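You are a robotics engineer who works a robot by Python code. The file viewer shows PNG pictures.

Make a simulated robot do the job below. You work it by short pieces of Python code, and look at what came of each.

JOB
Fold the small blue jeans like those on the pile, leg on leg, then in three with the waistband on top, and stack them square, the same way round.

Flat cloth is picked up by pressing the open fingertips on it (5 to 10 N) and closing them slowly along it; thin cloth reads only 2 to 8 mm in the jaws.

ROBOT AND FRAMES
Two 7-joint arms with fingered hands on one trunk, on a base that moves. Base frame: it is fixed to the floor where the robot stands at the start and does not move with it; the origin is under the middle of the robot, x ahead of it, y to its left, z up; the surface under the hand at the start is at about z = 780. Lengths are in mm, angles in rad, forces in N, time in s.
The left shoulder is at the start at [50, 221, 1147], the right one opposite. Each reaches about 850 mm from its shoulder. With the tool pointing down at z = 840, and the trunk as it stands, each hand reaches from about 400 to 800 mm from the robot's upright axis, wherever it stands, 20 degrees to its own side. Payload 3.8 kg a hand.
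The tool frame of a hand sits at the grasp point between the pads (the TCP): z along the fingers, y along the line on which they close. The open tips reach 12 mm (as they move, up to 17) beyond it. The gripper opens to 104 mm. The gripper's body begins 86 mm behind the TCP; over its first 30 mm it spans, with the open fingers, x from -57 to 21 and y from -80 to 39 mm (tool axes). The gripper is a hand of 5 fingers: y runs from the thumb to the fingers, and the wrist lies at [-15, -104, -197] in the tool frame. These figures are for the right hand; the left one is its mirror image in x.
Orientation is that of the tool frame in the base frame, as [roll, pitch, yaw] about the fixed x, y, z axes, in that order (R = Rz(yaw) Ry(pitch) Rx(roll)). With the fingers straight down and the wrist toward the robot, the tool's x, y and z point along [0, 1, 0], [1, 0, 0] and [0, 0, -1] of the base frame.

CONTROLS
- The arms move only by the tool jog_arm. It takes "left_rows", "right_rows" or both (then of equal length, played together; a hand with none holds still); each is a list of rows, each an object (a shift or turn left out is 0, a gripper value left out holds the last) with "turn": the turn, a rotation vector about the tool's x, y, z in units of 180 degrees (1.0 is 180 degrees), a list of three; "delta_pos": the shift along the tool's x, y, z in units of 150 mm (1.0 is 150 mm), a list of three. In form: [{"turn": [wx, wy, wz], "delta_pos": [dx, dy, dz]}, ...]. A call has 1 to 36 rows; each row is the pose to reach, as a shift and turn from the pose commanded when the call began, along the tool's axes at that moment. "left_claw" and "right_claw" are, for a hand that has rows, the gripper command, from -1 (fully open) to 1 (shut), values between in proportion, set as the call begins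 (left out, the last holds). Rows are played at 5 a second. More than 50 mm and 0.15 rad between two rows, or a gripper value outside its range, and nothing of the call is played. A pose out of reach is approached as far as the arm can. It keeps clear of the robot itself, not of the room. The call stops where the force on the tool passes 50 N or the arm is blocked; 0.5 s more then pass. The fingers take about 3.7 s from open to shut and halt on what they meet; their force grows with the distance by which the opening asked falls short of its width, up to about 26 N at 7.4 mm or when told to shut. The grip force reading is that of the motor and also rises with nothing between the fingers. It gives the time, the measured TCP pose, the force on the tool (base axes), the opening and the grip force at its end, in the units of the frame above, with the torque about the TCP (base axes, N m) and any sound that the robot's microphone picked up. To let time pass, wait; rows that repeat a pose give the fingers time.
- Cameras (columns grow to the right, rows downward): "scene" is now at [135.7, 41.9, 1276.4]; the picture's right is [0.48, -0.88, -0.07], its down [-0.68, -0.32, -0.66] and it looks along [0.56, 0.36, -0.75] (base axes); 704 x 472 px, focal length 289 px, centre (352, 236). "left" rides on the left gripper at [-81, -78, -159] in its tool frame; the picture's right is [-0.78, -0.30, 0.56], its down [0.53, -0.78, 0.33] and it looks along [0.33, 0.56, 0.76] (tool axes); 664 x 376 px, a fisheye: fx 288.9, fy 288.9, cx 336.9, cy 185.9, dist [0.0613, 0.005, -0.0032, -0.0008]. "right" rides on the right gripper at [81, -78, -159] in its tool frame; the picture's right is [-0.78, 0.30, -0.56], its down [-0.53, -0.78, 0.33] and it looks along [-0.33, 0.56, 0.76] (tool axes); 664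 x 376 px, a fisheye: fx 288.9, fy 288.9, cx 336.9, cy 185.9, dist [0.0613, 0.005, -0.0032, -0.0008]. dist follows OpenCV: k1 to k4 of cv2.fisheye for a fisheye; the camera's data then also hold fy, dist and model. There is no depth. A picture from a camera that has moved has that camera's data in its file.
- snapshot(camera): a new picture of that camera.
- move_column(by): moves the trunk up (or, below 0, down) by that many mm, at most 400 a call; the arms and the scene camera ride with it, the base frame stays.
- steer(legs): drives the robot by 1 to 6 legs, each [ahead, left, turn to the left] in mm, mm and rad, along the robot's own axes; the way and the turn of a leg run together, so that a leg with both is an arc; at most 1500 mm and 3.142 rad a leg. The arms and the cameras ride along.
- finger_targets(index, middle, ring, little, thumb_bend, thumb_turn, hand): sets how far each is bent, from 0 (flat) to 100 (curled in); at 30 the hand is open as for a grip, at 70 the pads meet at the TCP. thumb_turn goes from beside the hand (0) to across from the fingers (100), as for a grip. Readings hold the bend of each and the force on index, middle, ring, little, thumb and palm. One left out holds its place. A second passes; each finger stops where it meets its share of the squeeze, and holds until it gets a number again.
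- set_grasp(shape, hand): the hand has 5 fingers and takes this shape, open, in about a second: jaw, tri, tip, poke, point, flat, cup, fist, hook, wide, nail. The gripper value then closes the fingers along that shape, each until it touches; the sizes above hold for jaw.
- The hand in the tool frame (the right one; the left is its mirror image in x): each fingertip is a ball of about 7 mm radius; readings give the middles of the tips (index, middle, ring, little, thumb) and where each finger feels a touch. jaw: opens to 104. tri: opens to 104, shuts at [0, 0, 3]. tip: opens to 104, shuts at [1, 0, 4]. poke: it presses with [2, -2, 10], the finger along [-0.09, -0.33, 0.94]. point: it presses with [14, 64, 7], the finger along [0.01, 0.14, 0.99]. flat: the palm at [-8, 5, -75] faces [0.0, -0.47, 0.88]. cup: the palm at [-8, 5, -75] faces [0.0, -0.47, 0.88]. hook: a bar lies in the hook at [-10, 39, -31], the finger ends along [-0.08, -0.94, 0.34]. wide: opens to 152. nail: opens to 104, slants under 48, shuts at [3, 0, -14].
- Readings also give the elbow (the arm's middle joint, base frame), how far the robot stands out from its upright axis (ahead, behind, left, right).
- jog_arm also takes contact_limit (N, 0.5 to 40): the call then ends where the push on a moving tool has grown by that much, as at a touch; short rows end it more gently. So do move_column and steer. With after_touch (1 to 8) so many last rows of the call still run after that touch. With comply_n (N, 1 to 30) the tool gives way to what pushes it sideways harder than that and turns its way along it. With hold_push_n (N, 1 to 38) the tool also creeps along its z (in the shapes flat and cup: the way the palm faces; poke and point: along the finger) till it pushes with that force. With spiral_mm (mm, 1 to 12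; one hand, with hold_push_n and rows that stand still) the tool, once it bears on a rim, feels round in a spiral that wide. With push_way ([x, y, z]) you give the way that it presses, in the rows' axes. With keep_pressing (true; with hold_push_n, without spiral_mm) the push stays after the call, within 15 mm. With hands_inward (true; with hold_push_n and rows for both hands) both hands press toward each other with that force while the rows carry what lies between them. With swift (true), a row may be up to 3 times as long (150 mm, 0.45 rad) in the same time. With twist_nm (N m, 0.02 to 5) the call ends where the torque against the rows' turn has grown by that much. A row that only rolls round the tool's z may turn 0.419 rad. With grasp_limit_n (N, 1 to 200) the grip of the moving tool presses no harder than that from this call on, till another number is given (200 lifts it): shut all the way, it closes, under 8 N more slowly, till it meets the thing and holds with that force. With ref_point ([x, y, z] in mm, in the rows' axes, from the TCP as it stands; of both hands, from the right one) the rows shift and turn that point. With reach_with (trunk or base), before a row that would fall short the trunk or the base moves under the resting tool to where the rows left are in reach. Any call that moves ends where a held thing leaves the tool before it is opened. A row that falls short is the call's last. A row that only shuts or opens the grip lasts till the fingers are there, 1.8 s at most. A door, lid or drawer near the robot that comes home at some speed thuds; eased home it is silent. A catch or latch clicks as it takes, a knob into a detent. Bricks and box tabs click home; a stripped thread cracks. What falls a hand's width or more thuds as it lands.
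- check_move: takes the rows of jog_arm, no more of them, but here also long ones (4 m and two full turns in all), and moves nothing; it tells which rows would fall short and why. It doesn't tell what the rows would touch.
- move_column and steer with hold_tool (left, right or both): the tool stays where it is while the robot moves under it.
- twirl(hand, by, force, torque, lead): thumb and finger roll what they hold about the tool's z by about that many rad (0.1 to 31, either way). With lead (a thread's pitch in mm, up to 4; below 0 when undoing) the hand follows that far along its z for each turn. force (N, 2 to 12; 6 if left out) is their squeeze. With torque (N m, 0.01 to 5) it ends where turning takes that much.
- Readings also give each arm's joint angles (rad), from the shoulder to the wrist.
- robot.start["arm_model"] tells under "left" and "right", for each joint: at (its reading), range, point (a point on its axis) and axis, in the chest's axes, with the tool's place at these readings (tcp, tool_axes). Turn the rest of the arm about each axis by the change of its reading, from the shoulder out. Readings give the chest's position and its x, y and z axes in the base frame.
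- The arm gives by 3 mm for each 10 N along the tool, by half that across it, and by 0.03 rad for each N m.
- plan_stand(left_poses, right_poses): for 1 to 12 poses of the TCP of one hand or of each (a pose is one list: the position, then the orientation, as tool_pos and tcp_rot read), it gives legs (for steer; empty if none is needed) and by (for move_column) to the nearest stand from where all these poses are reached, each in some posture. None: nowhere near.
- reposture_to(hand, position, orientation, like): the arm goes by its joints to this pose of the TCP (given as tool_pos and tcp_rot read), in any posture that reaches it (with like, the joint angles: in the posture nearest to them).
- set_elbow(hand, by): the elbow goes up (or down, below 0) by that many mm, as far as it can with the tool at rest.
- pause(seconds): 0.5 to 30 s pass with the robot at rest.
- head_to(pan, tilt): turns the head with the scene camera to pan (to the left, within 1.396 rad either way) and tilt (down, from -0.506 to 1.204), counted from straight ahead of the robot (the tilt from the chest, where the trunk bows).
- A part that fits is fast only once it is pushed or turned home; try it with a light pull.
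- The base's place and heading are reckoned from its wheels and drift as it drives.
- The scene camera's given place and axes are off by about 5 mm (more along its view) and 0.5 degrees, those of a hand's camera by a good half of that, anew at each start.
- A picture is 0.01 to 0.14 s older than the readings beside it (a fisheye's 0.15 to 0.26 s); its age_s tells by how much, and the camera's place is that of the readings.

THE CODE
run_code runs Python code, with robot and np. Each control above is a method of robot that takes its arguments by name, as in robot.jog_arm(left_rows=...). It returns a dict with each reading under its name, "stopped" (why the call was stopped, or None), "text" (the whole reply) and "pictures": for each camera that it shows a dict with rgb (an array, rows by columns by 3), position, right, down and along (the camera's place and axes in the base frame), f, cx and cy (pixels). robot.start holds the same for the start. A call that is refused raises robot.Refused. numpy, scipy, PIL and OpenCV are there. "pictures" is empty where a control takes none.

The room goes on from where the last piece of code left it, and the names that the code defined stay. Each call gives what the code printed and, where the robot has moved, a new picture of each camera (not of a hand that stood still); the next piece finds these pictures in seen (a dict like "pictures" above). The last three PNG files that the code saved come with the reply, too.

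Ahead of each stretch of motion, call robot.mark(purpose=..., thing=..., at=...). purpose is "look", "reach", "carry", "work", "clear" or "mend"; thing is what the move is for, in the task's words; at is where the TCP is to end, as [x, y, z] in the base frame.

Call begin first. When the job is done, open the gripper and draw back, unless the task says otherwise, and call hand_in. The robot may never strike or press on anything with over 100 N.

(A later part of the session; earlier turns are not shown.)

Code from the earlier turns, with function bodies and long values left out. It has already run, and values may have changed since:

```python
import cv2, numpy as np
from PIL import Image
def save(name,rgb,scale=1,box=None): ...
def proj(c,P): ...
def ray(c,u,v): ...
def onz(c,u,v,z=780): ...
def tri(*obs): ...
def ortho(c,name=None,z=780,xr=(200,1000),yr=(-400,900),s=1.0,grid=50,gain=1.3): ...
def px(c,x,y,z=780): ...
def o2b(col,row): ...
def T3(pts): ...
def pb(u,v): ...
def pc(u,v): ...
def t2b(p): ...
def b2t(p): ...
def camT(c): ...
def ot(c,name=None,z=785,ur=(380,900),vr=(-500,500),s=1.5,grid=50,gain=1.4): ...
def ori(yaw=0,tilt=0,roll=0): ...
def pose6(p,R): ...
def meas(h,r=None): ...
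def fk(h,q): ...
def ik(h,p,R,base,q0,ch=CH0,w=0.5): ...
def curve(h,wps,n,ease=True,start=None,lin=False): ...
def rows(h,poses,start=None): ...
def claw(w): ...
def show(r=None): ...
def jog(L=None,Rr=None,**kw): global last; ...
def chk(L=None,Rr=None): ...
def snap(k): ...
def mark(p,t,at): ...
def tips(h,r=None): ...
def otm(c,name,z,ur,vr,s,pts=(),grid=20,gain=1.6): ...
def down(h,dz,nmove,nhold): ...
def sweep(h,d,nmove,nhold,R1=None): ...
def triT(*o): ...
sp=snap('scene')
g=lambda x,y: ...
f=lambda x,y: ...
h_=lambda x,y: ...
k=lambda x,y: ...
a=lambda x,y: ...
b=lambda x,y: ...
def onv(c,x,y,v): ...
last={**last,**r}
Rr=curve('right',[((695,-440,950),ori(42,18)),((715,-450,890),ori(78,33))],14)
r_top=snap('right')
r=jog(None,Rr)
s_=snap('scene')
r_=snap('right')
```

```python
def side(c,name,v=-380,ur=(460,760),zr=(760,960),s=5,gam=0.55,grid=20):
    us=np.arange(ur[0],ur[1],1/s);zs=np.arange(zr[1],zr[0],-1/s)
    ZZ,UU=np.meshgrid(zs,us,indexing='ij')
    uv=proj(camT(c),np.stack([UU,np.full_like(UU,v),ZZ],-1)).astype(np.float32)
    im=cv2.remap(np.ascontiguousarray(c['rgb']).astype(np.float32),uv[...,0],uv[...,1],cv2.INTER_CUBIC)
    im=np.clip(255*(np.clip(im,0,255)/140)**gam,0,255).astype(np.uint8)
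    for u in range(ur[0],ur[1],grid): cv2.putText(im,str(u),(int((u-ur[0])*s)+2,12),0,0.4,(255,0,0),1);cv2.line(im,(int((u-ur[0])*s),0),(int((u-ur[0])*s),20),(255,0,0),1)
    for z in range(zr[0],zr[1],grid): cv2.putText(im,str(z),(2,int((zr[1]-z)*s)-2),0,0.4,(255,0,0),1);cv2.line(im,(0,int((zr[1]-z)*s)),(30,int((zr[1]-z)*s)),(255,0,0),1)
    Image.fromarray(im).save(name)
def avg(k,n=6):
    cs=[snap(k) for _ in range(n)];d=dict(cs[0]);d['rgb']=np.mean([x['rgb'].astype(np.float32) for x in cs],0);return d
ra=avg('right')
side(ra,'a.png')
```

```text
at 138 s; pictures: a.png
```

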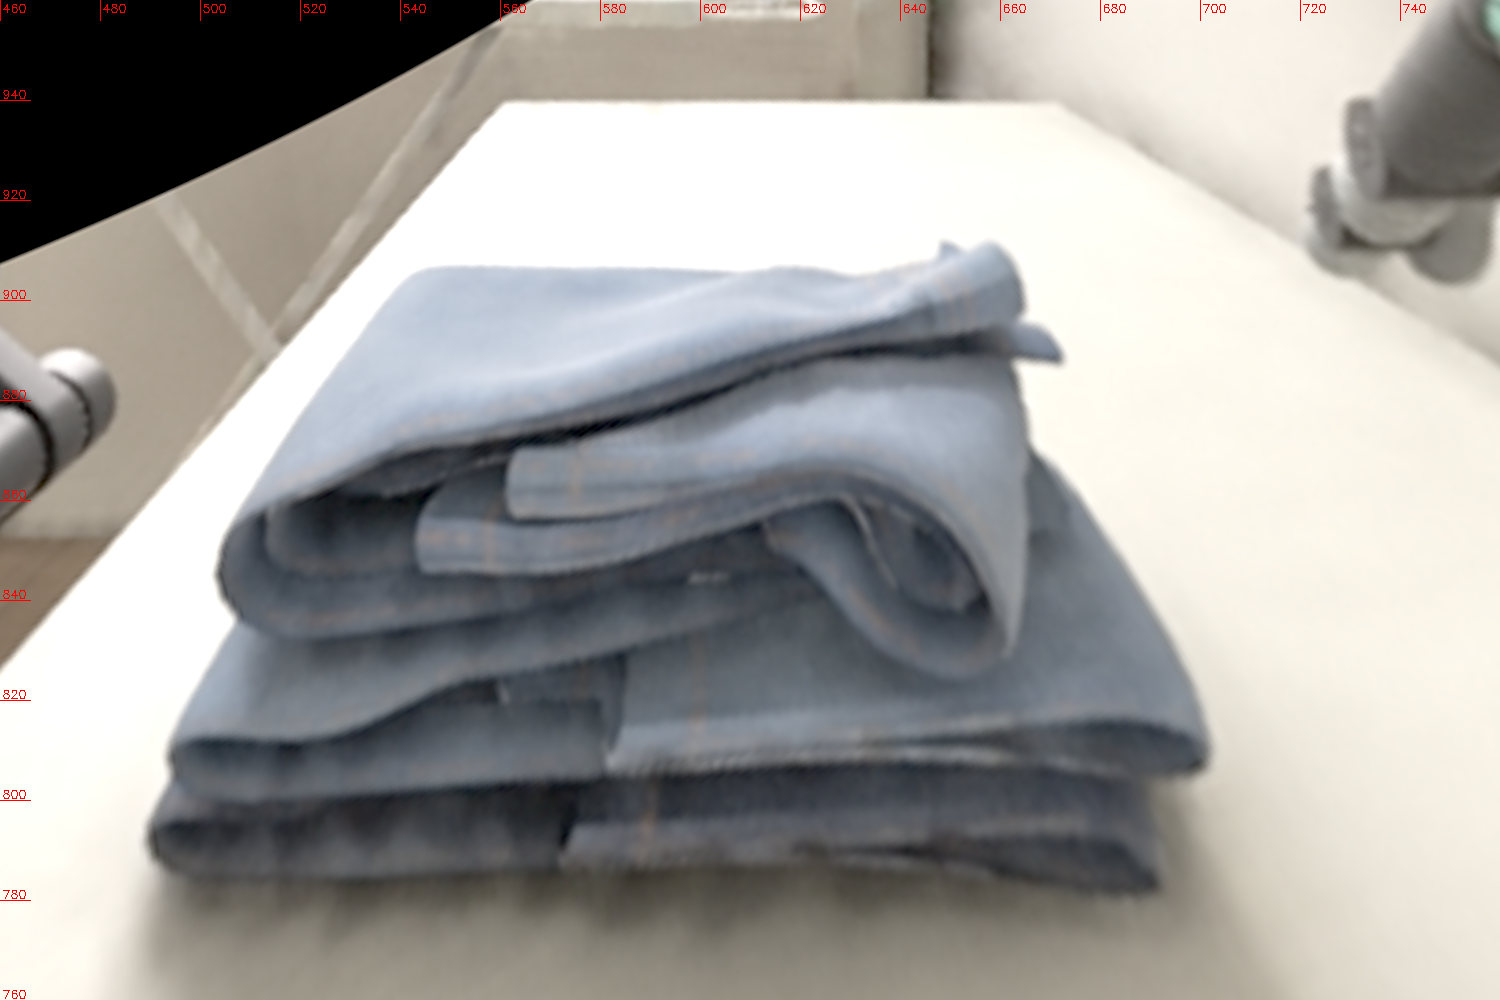

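```python
def sv(c,u,z,v=-380): return (c,)+tuple(proj(camT(c),np.array([u,v,z],float)))
def tv(c,u,v,z=855): return (c,)+tuple(proj(camT(c),np.array([u,v,z],float)))
print('knee corner',triT(sv(ra,662,833),tv(r_top,657,-388)))
print('pile knee corner',triT(sv(ra,701,809),tv(r_top,688,-370)))
print('pile hem corner',triT(sv(ra,581,807),tv(r_top,585,-379)))
print('band corner',triT(sv(ra,665,900),tv(r_top,691,-328)))
print('band corner low',triT(sv(ra,672,888),tv(r_top,698,-320)))
Lp=curve('left',[((570,-120,980),ori(-40,0)),((520,-298,900),ori(-25,0))],18)
chk(Lp+[((520,-298,845),ori(-25,0))])
for yaw,tl in [(90,70),(80,70),(80,60),(90,55)]:
    R=ori(yaw,tl);print(yaw,tl)
    chk(None,[((680,-440,875),ori((yaw+78)/2,(tl+33)/2)),((648,-410,858),R),((648,-358,860),R),((700,-352,865),R)])
```

```text
knee corner (array([ 659.64, -390.77,  840.97]), array([0.7, 0.7]))
pile knee corner (array([ 703.41, -376.94,  806.67]), array([0.9, 0.9]))
pile hem corner (array([ 583.65, -386.62,  812.84]), array([1.9, 1.9]))
band corner (array([ 681.59, -327.56,  879.55]), array([0.8, 0.8]))
band corner low (array([ 693.87, -319.84,  861.22]), array([1.7, 1.7]))
every row is in reach
left fingertips at the last pose, as now bent (base frame): [[640.0, -126.0, 841.0], [647.0, -110.0, 841.0], [650.0, -93.0, 845.0], [650.0, -78.0, 864.0], [530.0, -108.0, 843.0]]
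90 70
every row is in reach
right fingertips at the last pose, as now bent (base frame): [[764.0, -87.0, 919.0], [779.0, -80.0, 920.0], [797.0, -78.0, 920.0], [817.0, -91.0, 925.0], [783.0, -124.0, 809.0]]
80 70
every row is in reach
right fingertips at the last pose, as now bent (base frame): [[767.0, -85.0, 919.0], [784.0, -81.0, 920.0], [801.0, -82.0, 920.0], [819.0, -98.0, 925.0], [780.0, -125.0, 809.0]]
80 60
every row is in reach
right fingertips at the last pose, as now bent (base frame): [[766.0, -76.0, 914.0], [783.0, -72.0, 915.0], [800.0, -73.0, 916.0], [818.0, -88.0, 924.0], [781.0, -135.0, 813.0]]
90 55
every row is in reach
right fingertips at the last pose, as now bent (base frame): [[760.0, -74.0, 911.0], [775.0, -67.0, 912.0], [793.0, -66.0, 913.0], [812.0, -76.0, 923.0], [787.0, -138.0, 816.0]]
at 138 s; pictures: scene
```

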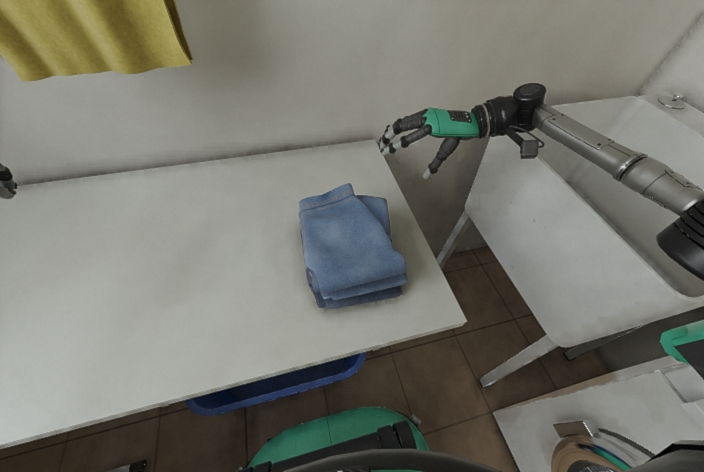

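```python
mark('mend','pleat behind the knee fold',(648,-410,858))
Lp=curve('left',[((575,-110,975),ori(-42,0)),((522,-280,915),ori(-26,0)),((520,-298,880),ori(-25,0))],18)
Rg=ori(85,68)
Rr=curve('right',[((675,-440,880),ori(82,52)),((648,-411,858),Rg)],18)
chk(Lp,Rr)
r=jog(Lp,Rr,left_claw=claw(8),right_claw=claw(46))
r=jog(sweep('left',(0,0,-12),3,10),None,hold_push_n=4,keep_pressing=True)
print(tips('left'));print(tips('right'))
ra=avg('right');side(ra,'a.png',v=-388)
save('b.png',np.clip(ra['rgb']*1.8,0,255),4,(100,60,460,340))
```

```text
every row is in reach
left fingertips at the last pose, as now bent (base frame): [[641.0, -126.0, 876.0], [647.0, -109.0, 876.0], [650.0, -93.0, 880.0], [650.0, -78.0, 899.0], [530.0, -108.0, 878.0]]
right fingertips at the last pose, as now bent (base frame): [[735.0, -156.0, 912.0], [751.0, -151.0, 912.0], [769.0, -151.0, 913.0], [787.0, -165.0, 918.0], [752.0, -199.0, 803.0]]
t 141.8 stopped: None
left p [ 519.5  -298.56  880.  ] z [ 0.    0.01 -1.  ] y [ 0.91 -0.42 -0.  ] F [ 0.06 -0.13  0.4 ] w 8.7 ff [0.0, 0.0, 0.0, 0.0, 0.0, 0.1] elbow [409.79  54.52 935.  ] q [0.853, 0.197, -1.182, 2.129, 0.272, -1.744, 0.93]
right p [ 648.66 -411.13  858.5 ] z [ 0.09  0.92 -0.38] y [0.04 0.38 0.93] F [ 0.19  0.25 -0.1 ] w 46.9 ff [0.0, 0.1, 0.0, 0.0, 0.0, 0.0] elbow [ 334.06 -578.03  939.9 ] q [0.583, 0.62, -0.358, 0.955, 2.539, -1.651, -1.806]
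t 144.9 stopped: None
left p [ 520.38 -298.76  856.2 ] z [ 0.  0. -1.] y [ 0.91 -0.42 -0.  ] F [-0.35 -0.09  3.  ] w 5.1 ff [0.0, 0.1, 0.1, 0.0, 0.0, 0.0] elbow [401.5   61.79 928.  ] q [0.82, 0.222, -1.213, 2.105, 0.234, -1.681, 0.937]
right p [ 648.66 -411.13  858.2 ] z [ 0.09  0.92 -0.38] y [0.04 0.38 0.93] F [ 0.16  0.16 -0.3 ] w 46.9 ff [0.0, 0.0, 0.0, 0.1, 0.0, 0.0] elbow [ 335.03 -578.26  940.1 ] q [0.585, 0.618, -0.36, 0.953, 2.539, -1.653, -1.806]
[[ 527.74 -309.24  852.48]
 [ 534.65 -293.49  852.33]
 [ 542.04 -279.07  855.08]
 [ 550.37 -266.45  867.72]
 [ 508.79 -293.33  851.61]]
[[ 644.06 -395.35  884.37]
 [ 660.96 -397.26  884.69]
 [ 676.21 -401.71  886.65]
 [ 690.19 -413.13  894.32]
 [ 648.28 -419.99  828.97]]
at 145 s; pictures: scene, right, left, a.png, b.png
```

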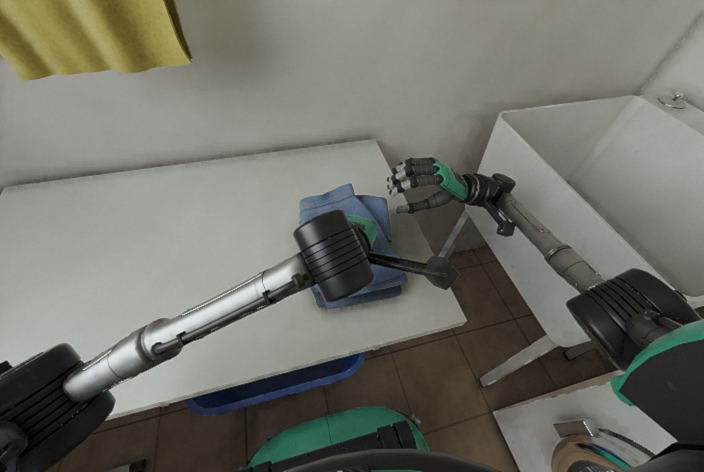

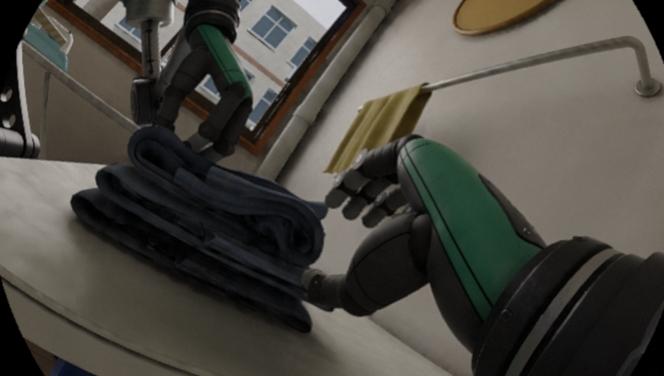

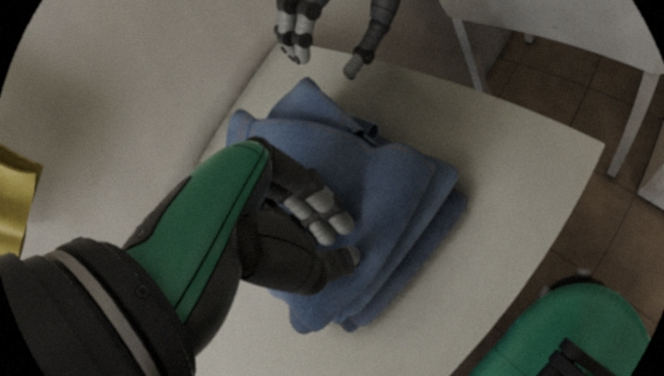

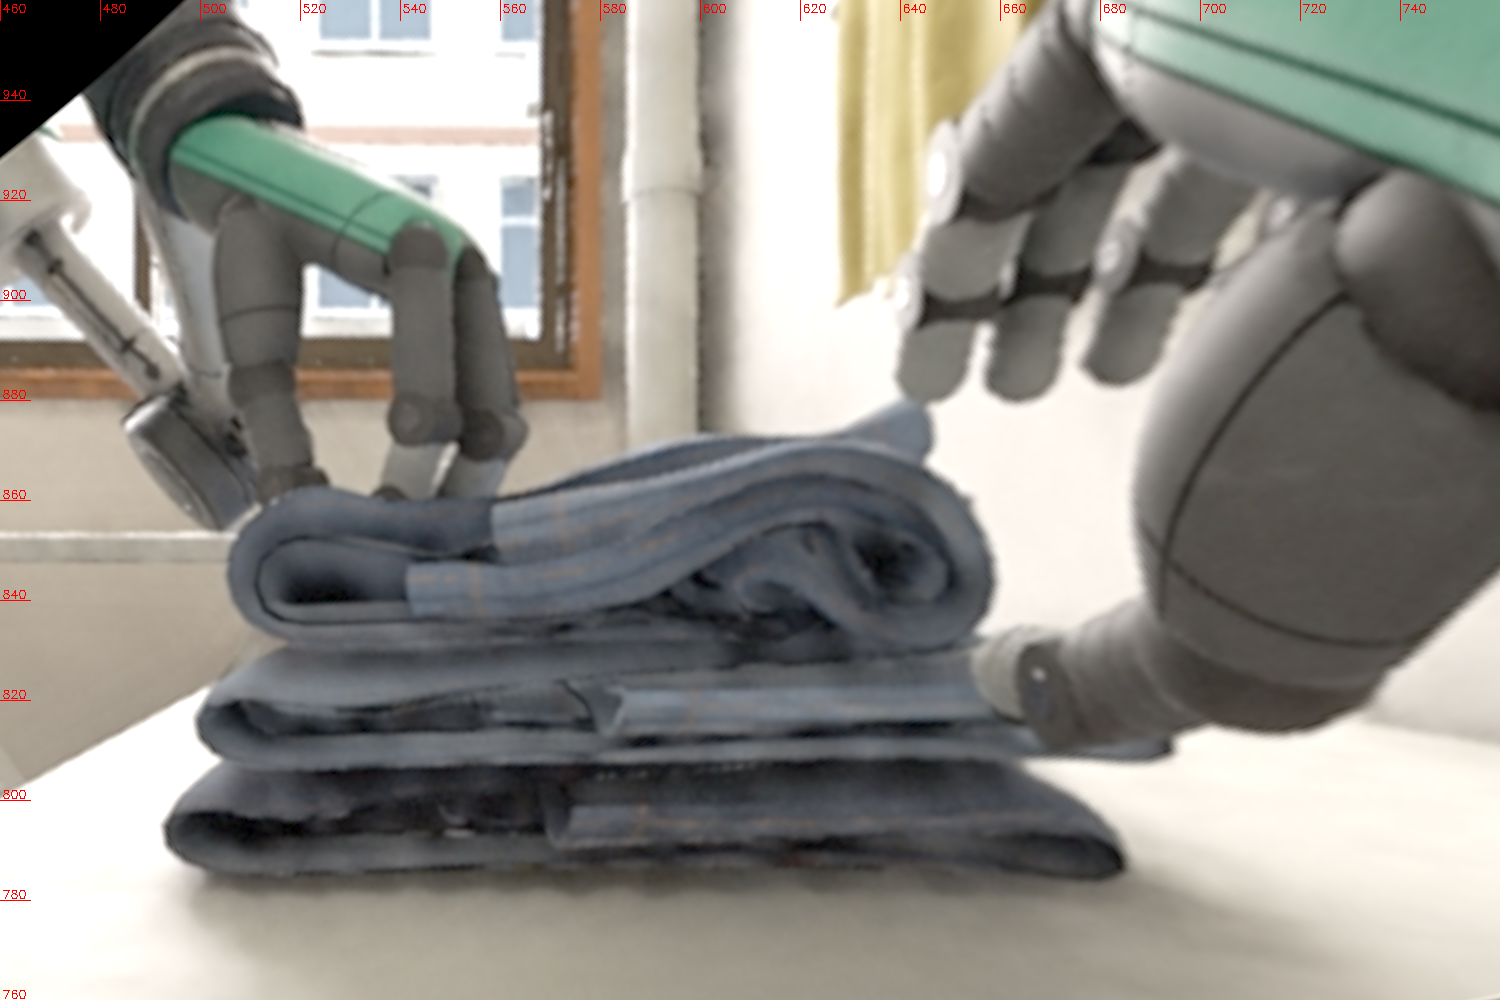

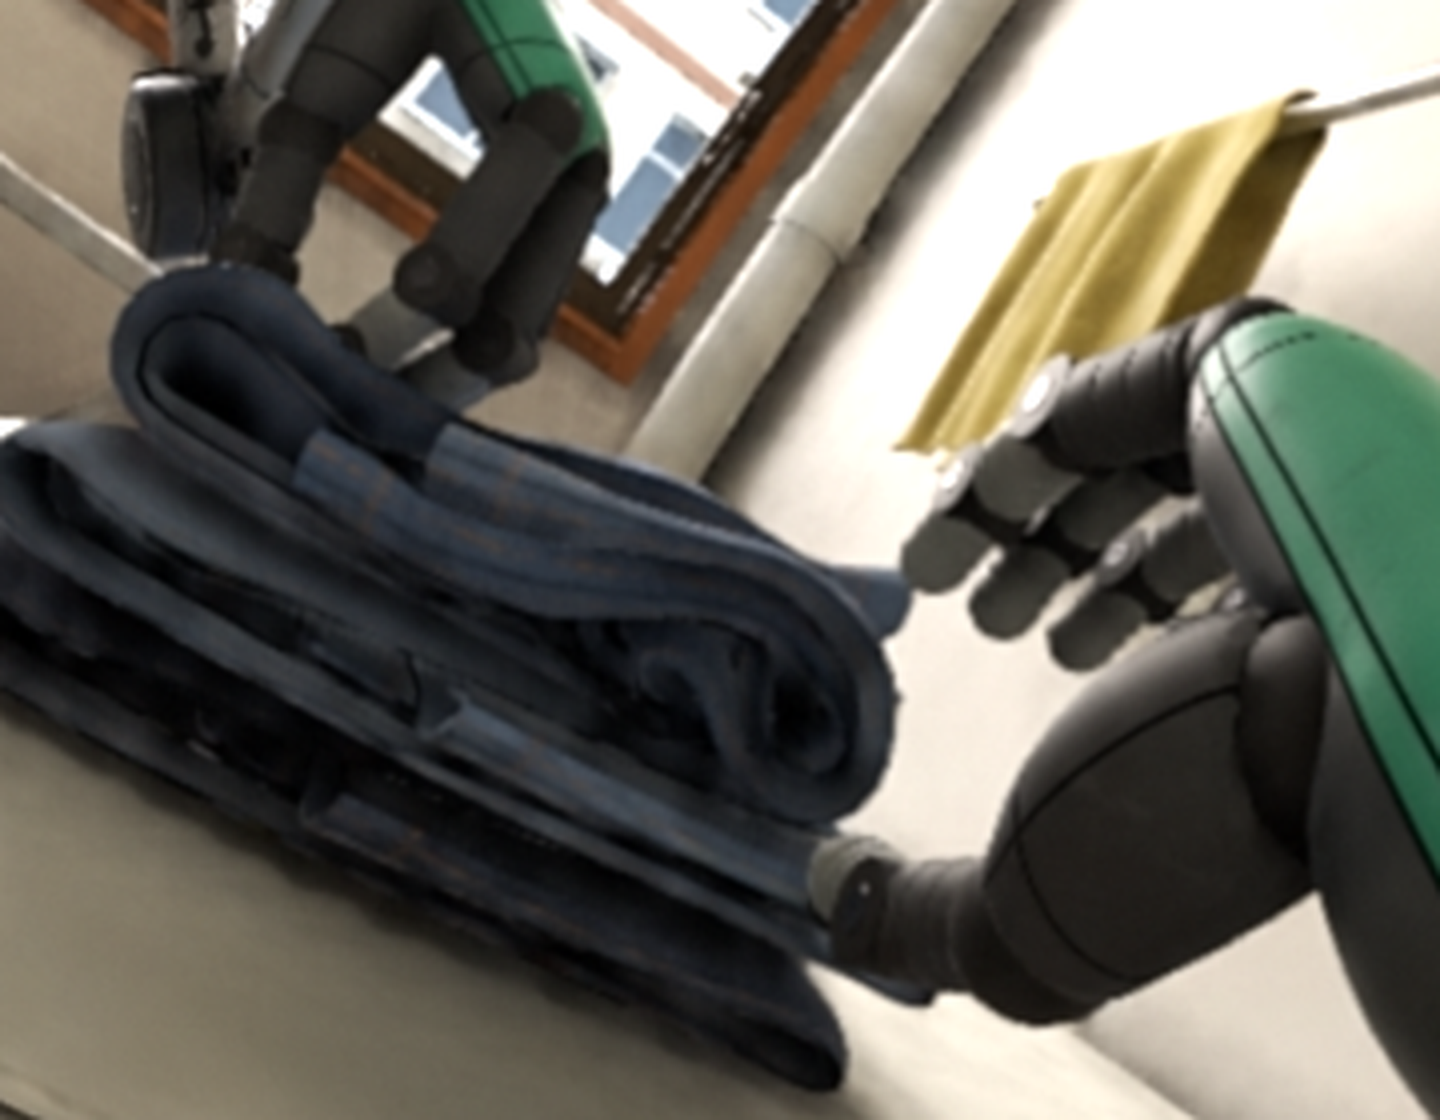

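```python
mark('mend','pleat behind the knee fold',(647,-364,866))
off=np.array([0.4,9,29.3])
Rr=curve('right',[(np.array(t)+off,Rg) for t in [(646,-404,824.5),(646,-394,825),(646,-387,832),(646,-373,837)]],12,ease=False)
r=jog(None,Rr)
print(tips('right'))
ra=avg('right');side(ra,'a.png',v=-380)
save('b.png',np.clip(ra['rgb']*1.8,0,255),4,(100,60,460,340))
save('c.png',np.clip(snap('left')['rgb']*1.4,0,255),5,(220,0,480,200))
```

```text
t 147.8 stopped: None
left p [ 520.2  -298.38  853.4 ] z [ 0.  0. -1.] y [ 0.91 -0.42 -0.  ] F [ 0.41 -0.67  3.9 ] w 4.6 ff [0.0, 0.1, 0.0, 0.1, 0.0, 0.1] elbow [399.54  62.25 927.9 ] q [0.815, 0.225, -1.215, 2.103, 0.229, -1.674, 0.937]
right p [ 646.41 -363.87  866.7 ] z [ 0.08  0.92 -0.38] y [0.03 0.38 0.93] F [ 0.34 -0.54 -0.2 ] w 45.0 ff [0.0, 0.0, 0.1, 0.1, 0.1, 0.0] elbow [ 323.19 -563.76  922.9 ] q [0.511, 0.555, -0.298, 1.115, 2.459, -1.548, -1.747]
[[ 641.62 -348.14  892.87]
 [ 658.54 -349.85  893.19]
 [ 673.84 -354.12  895.15]
 [ 687.96 -365.37  902.82]
 [ 646.34 -372.65  837.97]]
at 148 s; pictures: scene, right, a.png, b.png, c.png
```

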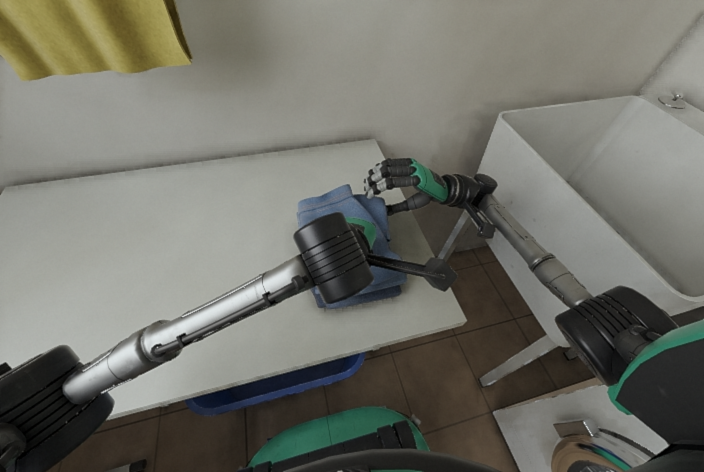

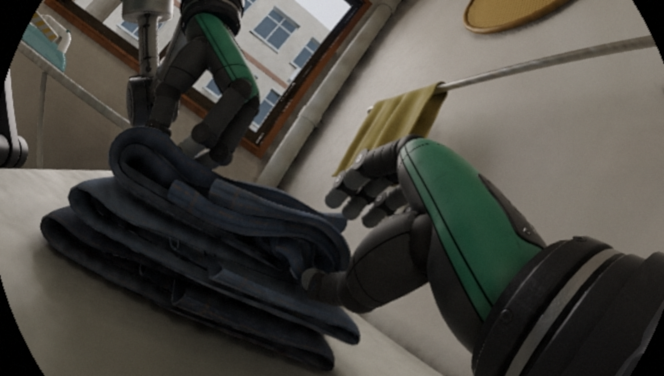

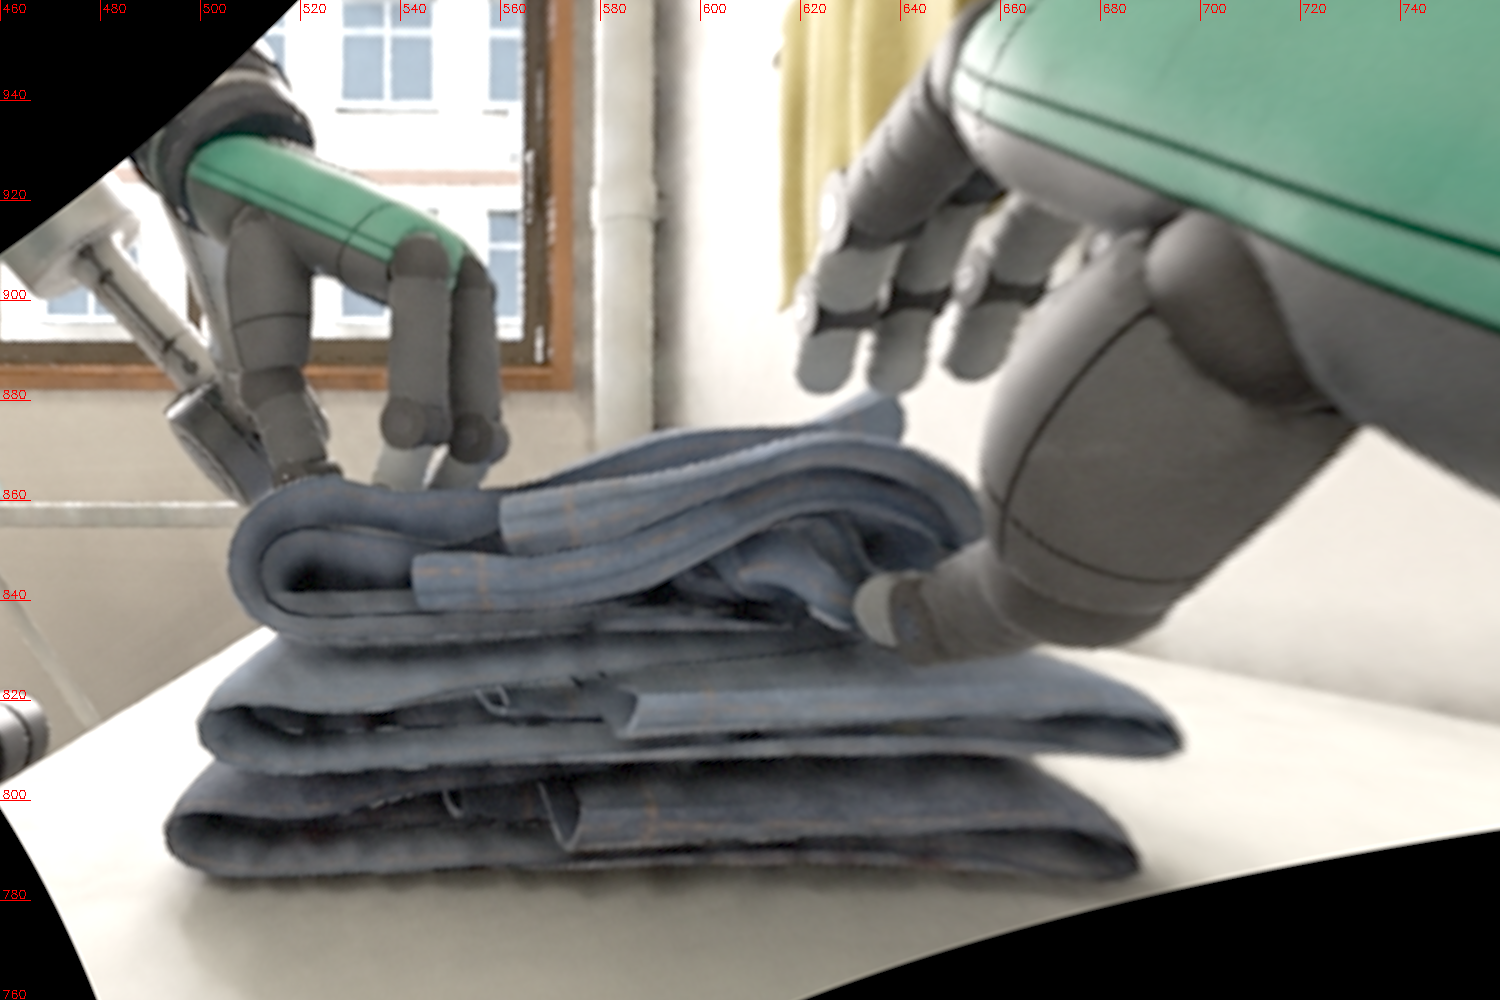

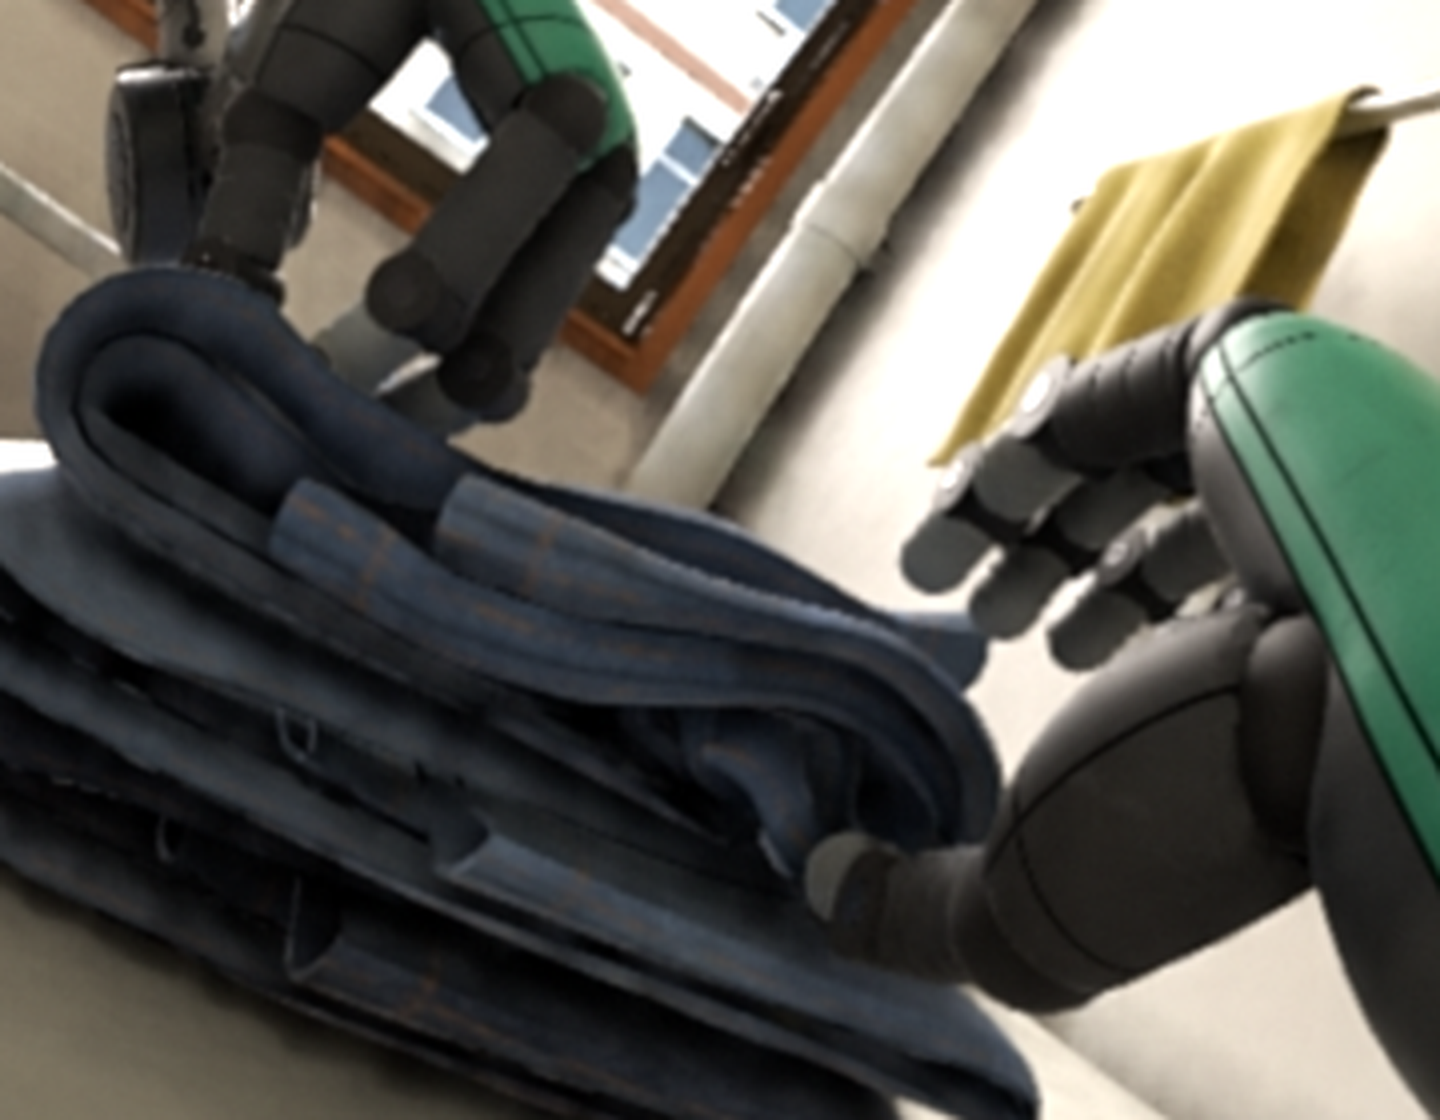

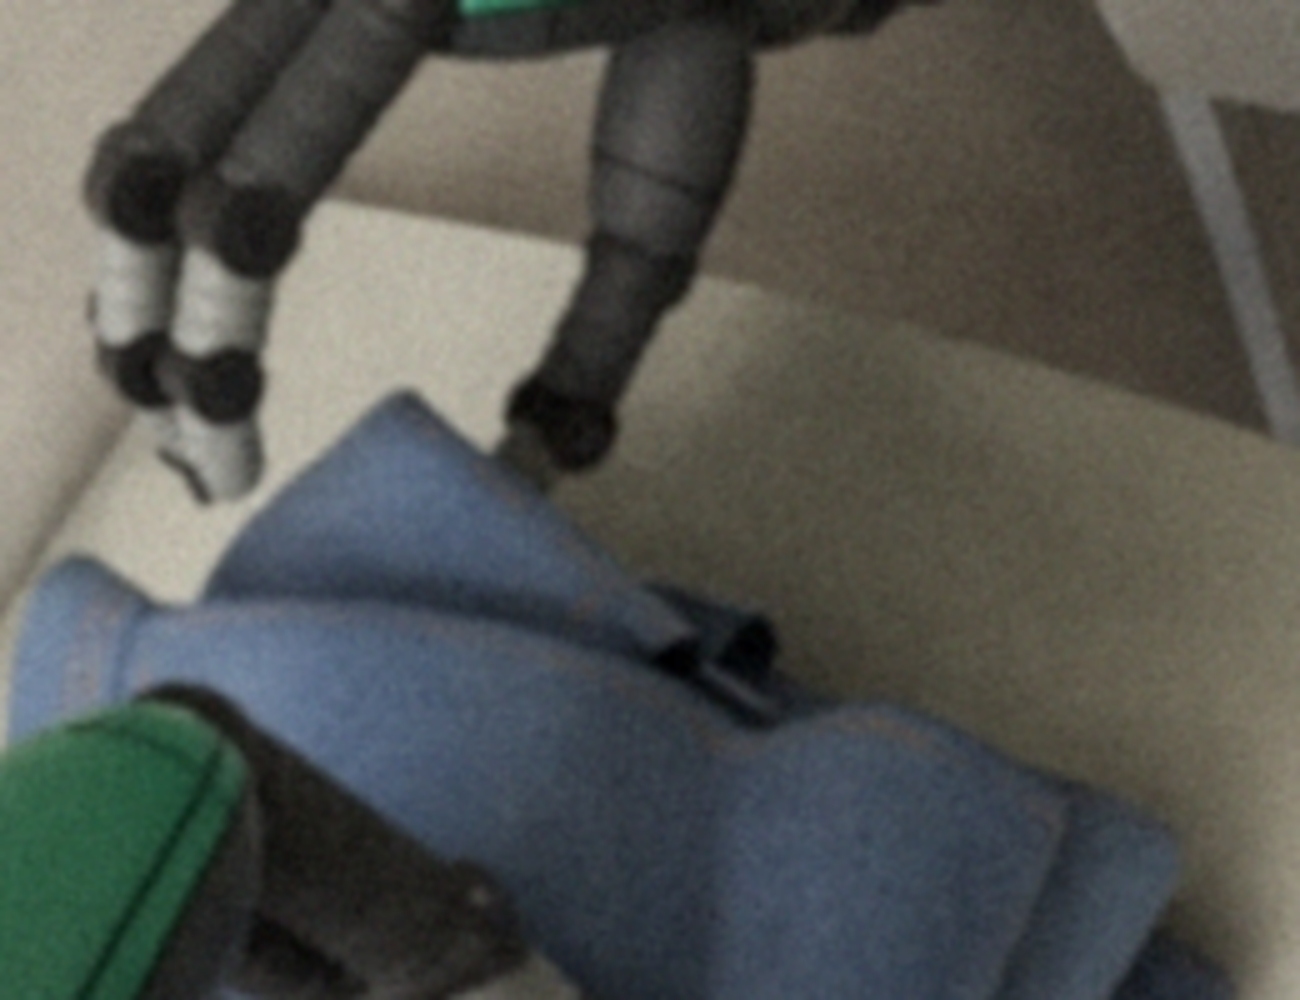

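```python
mark('mend','pleat behind the knee fold',(690,-364,862))
r=jog(None,sweep('right',(1,-1,-5),8,3,Rg),right_claw=1)
print(tips('right'))
ra=avg('right',4);side(ra,'a.png',v=-380)
r=jog(None,curve('right',[((672,-366,862),Rg)],7))
ra=avg('right',4);side(ra,'b.png',v=-380)
save('c.png',np.clip(snap('left')['rgb']*1.4,0,255),5,(200,0,480,200))
```

```text
t 150.5 stopped: None
left p [ 520.1  -298.34  853.5 ] z [ 0.  0. -1.] y [ 0.91 -0.42 -0.  ] F [ 0.37 -0.76  3.7 ] w 4.6 ff [0.1, 0.0, 0.0, 0.1, 0.0, 0.0] elbow [399.54  62.25 927.9 ] q [0.815, 0.225, -1.215, 2.103, 0.229, -1.674, 0.937]
right p [ 647.32 -364.6   861.3 ] z [ 0.08  0.93 -0.37] y [0.03 0.37 0.93] F [ 0.35 -0.22 -0.1 ] w 0.0 ff [0.0, 0.0, 0.0, 0.1, 0.0, 0.1] elbow [ 326.31 -560.49  922.  ] q [0.524, 0.541, -0.3, 1.077, 2.457, -1.567, -1.766]
[[ 641.06 -356.73  865.05]
 [ 657.54 -358.78  865.31]
 [ 674.94 -366.71  862.4 ]
 [ 688.28 -378.65  867.78]
 [ 645.78 -364.95  849.32]]
t 152.6 stopped: None
left p [ 520.13 -298.25  853.5 ] z [ 0.  0. -1.] y [ 0.91 -0.42 -0.  ] F [ 0.63 -0.95  3.6 ] w 4.6 ff [0.0, 0.1, 0.0, 0.0, 0.0, 0.0] elbow [399.54  62.25 927.9 ] q [0.815, 0.225, -1.215, 2.103, 0.229, -1.672, 0.937]
right p [ 671.31 -366.13  862.1 ] z [ 0.08  0.93 -0.37] y [0.03 0.37 0.93] F [-0.66  0.86  0.  ] w 0.0 ff [0.0, 0.1, 0.1, 0.0, 0.0, 0.1] elbow [ 355.05 -547.8   932.1 ] q [0.639, 0.496, -0.323, 0.922, 2.426, -1.62, -1.778]
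at 153 s; pictures: scene, right, a.png, b.png, c.png
```

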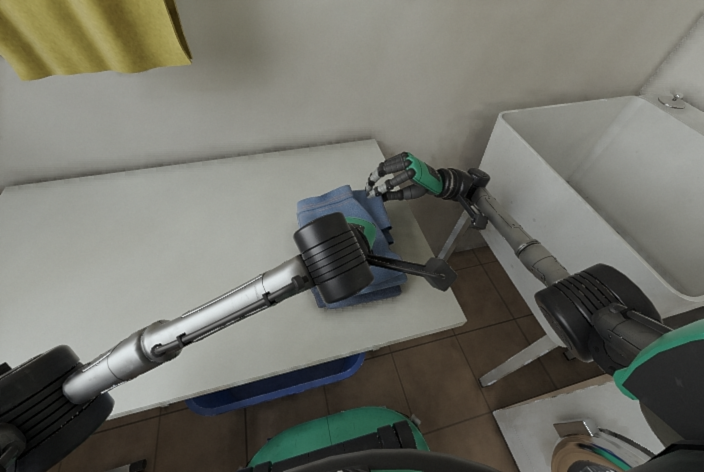

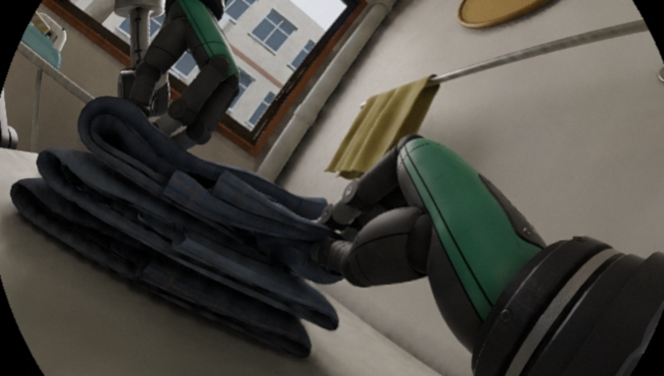

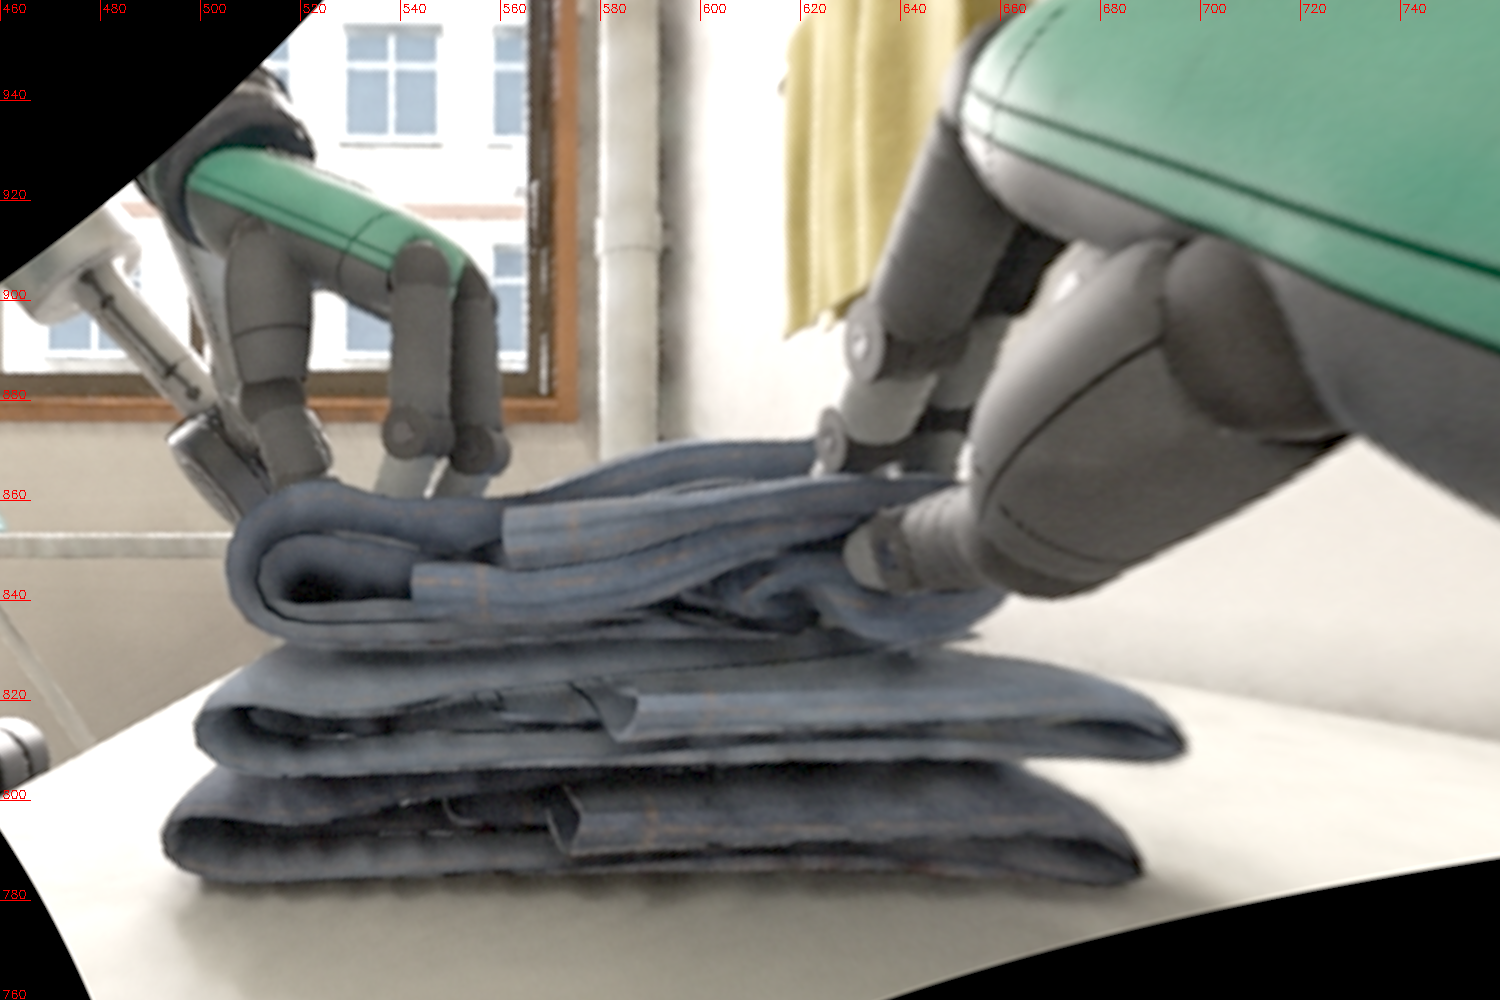

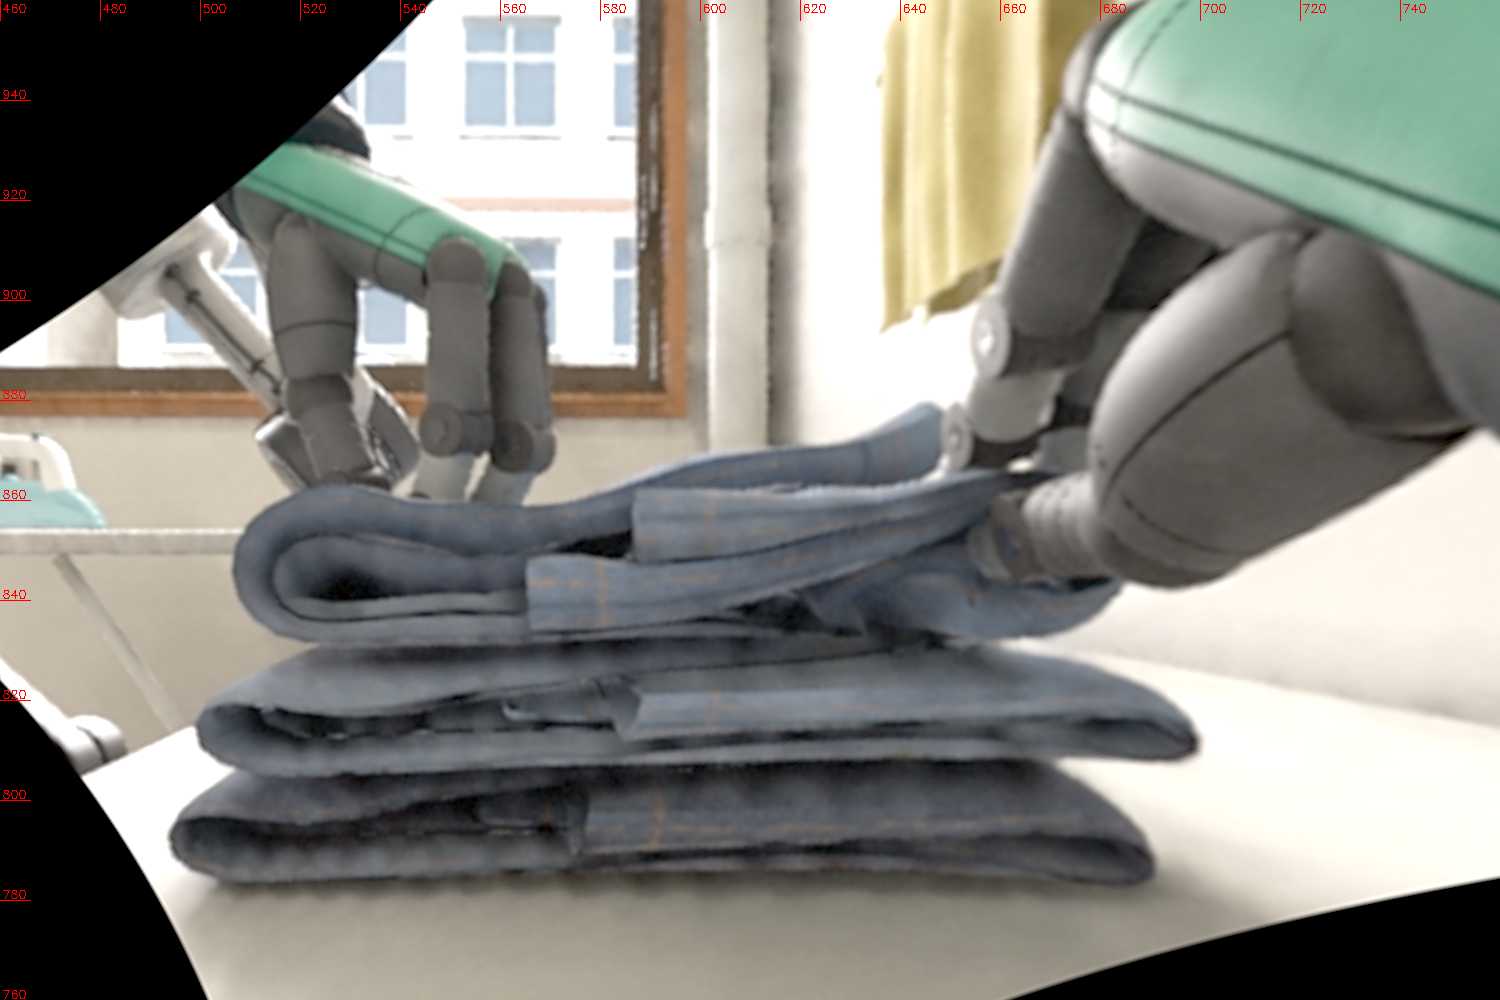

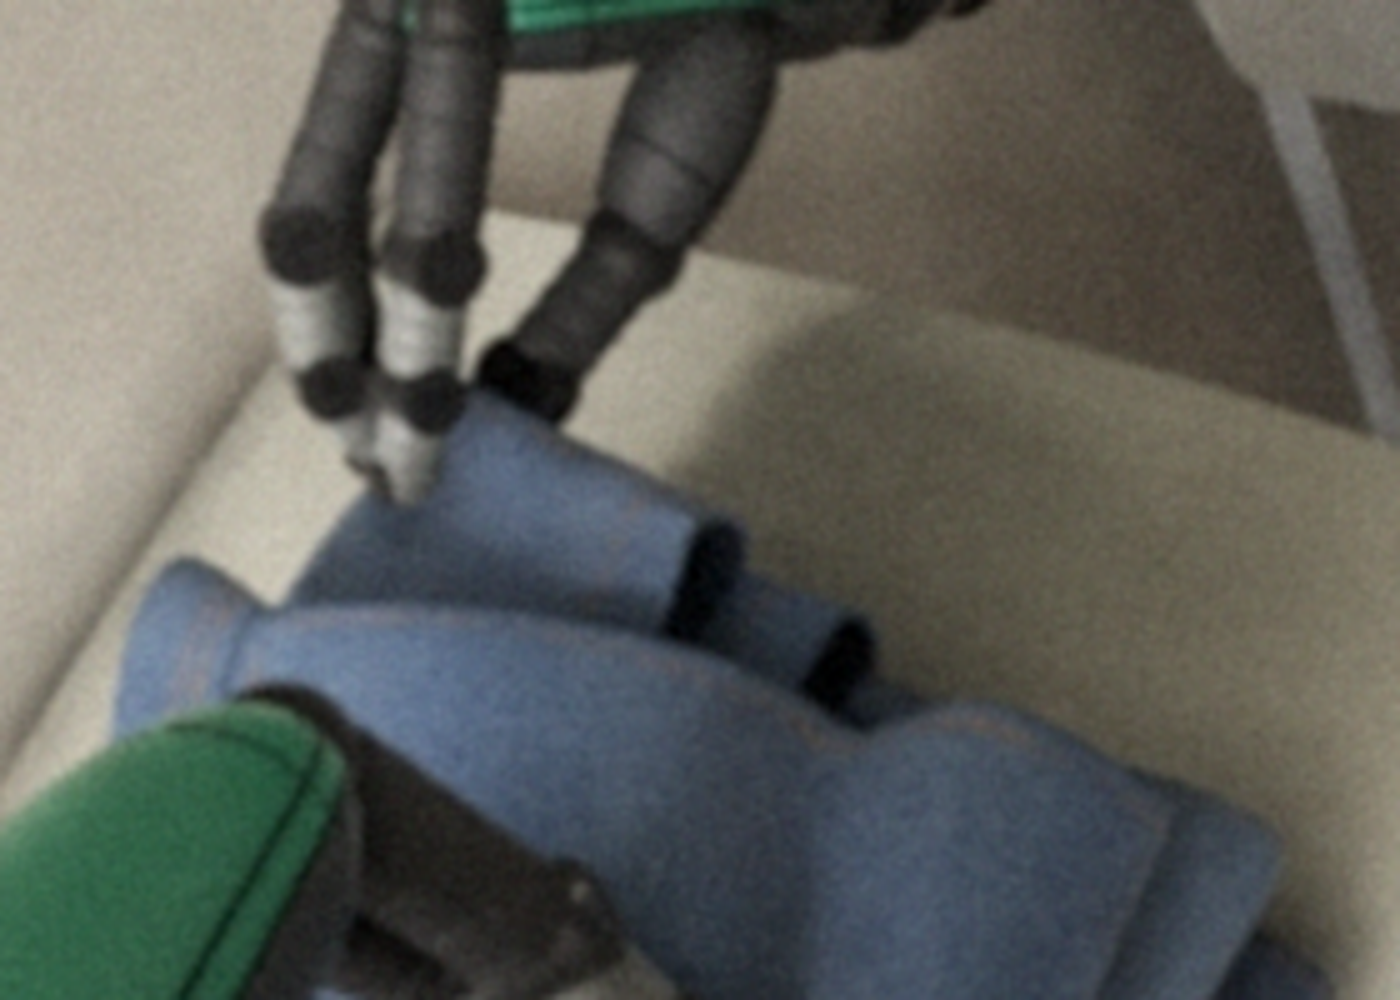

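```python
r=jog(None,curve('right',[((688,-362,858),ori(84,68))],6))
ra=avg('right',4);side(ra,'a.png',v=-380)
la=avg('left',4)
ot(la,'b.png',z=852,ur=(460,760),vr=(-460,-180),s=3.5,grid=20)
ot(snap('scene'),'c.png',z=852,ur=(460,760),vr=(-460,-180),s=3.5,grid=20)
print(b2t(la['position']))
```

```text
t 154.2 stopped: None
left p [ 520.17 -298.16  853.5 ] z [ 0.  0. -1.] y [ 0.91 -0.42 -0.  ] F [ 0.75 -0.89  3.6 ] w 4.6 ff [0.0, 0.0, 0.0, 0.1, 0.1, 0.0] elbow [399.54  62.25 927.9 ] q [0.815, 0.225, -1.215, 2.103, 0.229, -1.672, 0.937]
right p [ 688.51 -362.5   858.2 ] z [ 0.1   0.92 -0.38] y [0.04 0.37 0.93] F [-1.07  0.89  0.1 ] w 0.0 ff [0.0, 0.0, 0.1, 0.1, 0.0, 0.1] elbow [ 369.86 -538.16  937.  ] q [0.698, 0.461, -0.332, 0.829, 2.402, -1.621, -1.806]
[ 414.88 -339.14 1012.3 ]
at 154 s; pictures: scene, right, a.png, b.png, c.png
```

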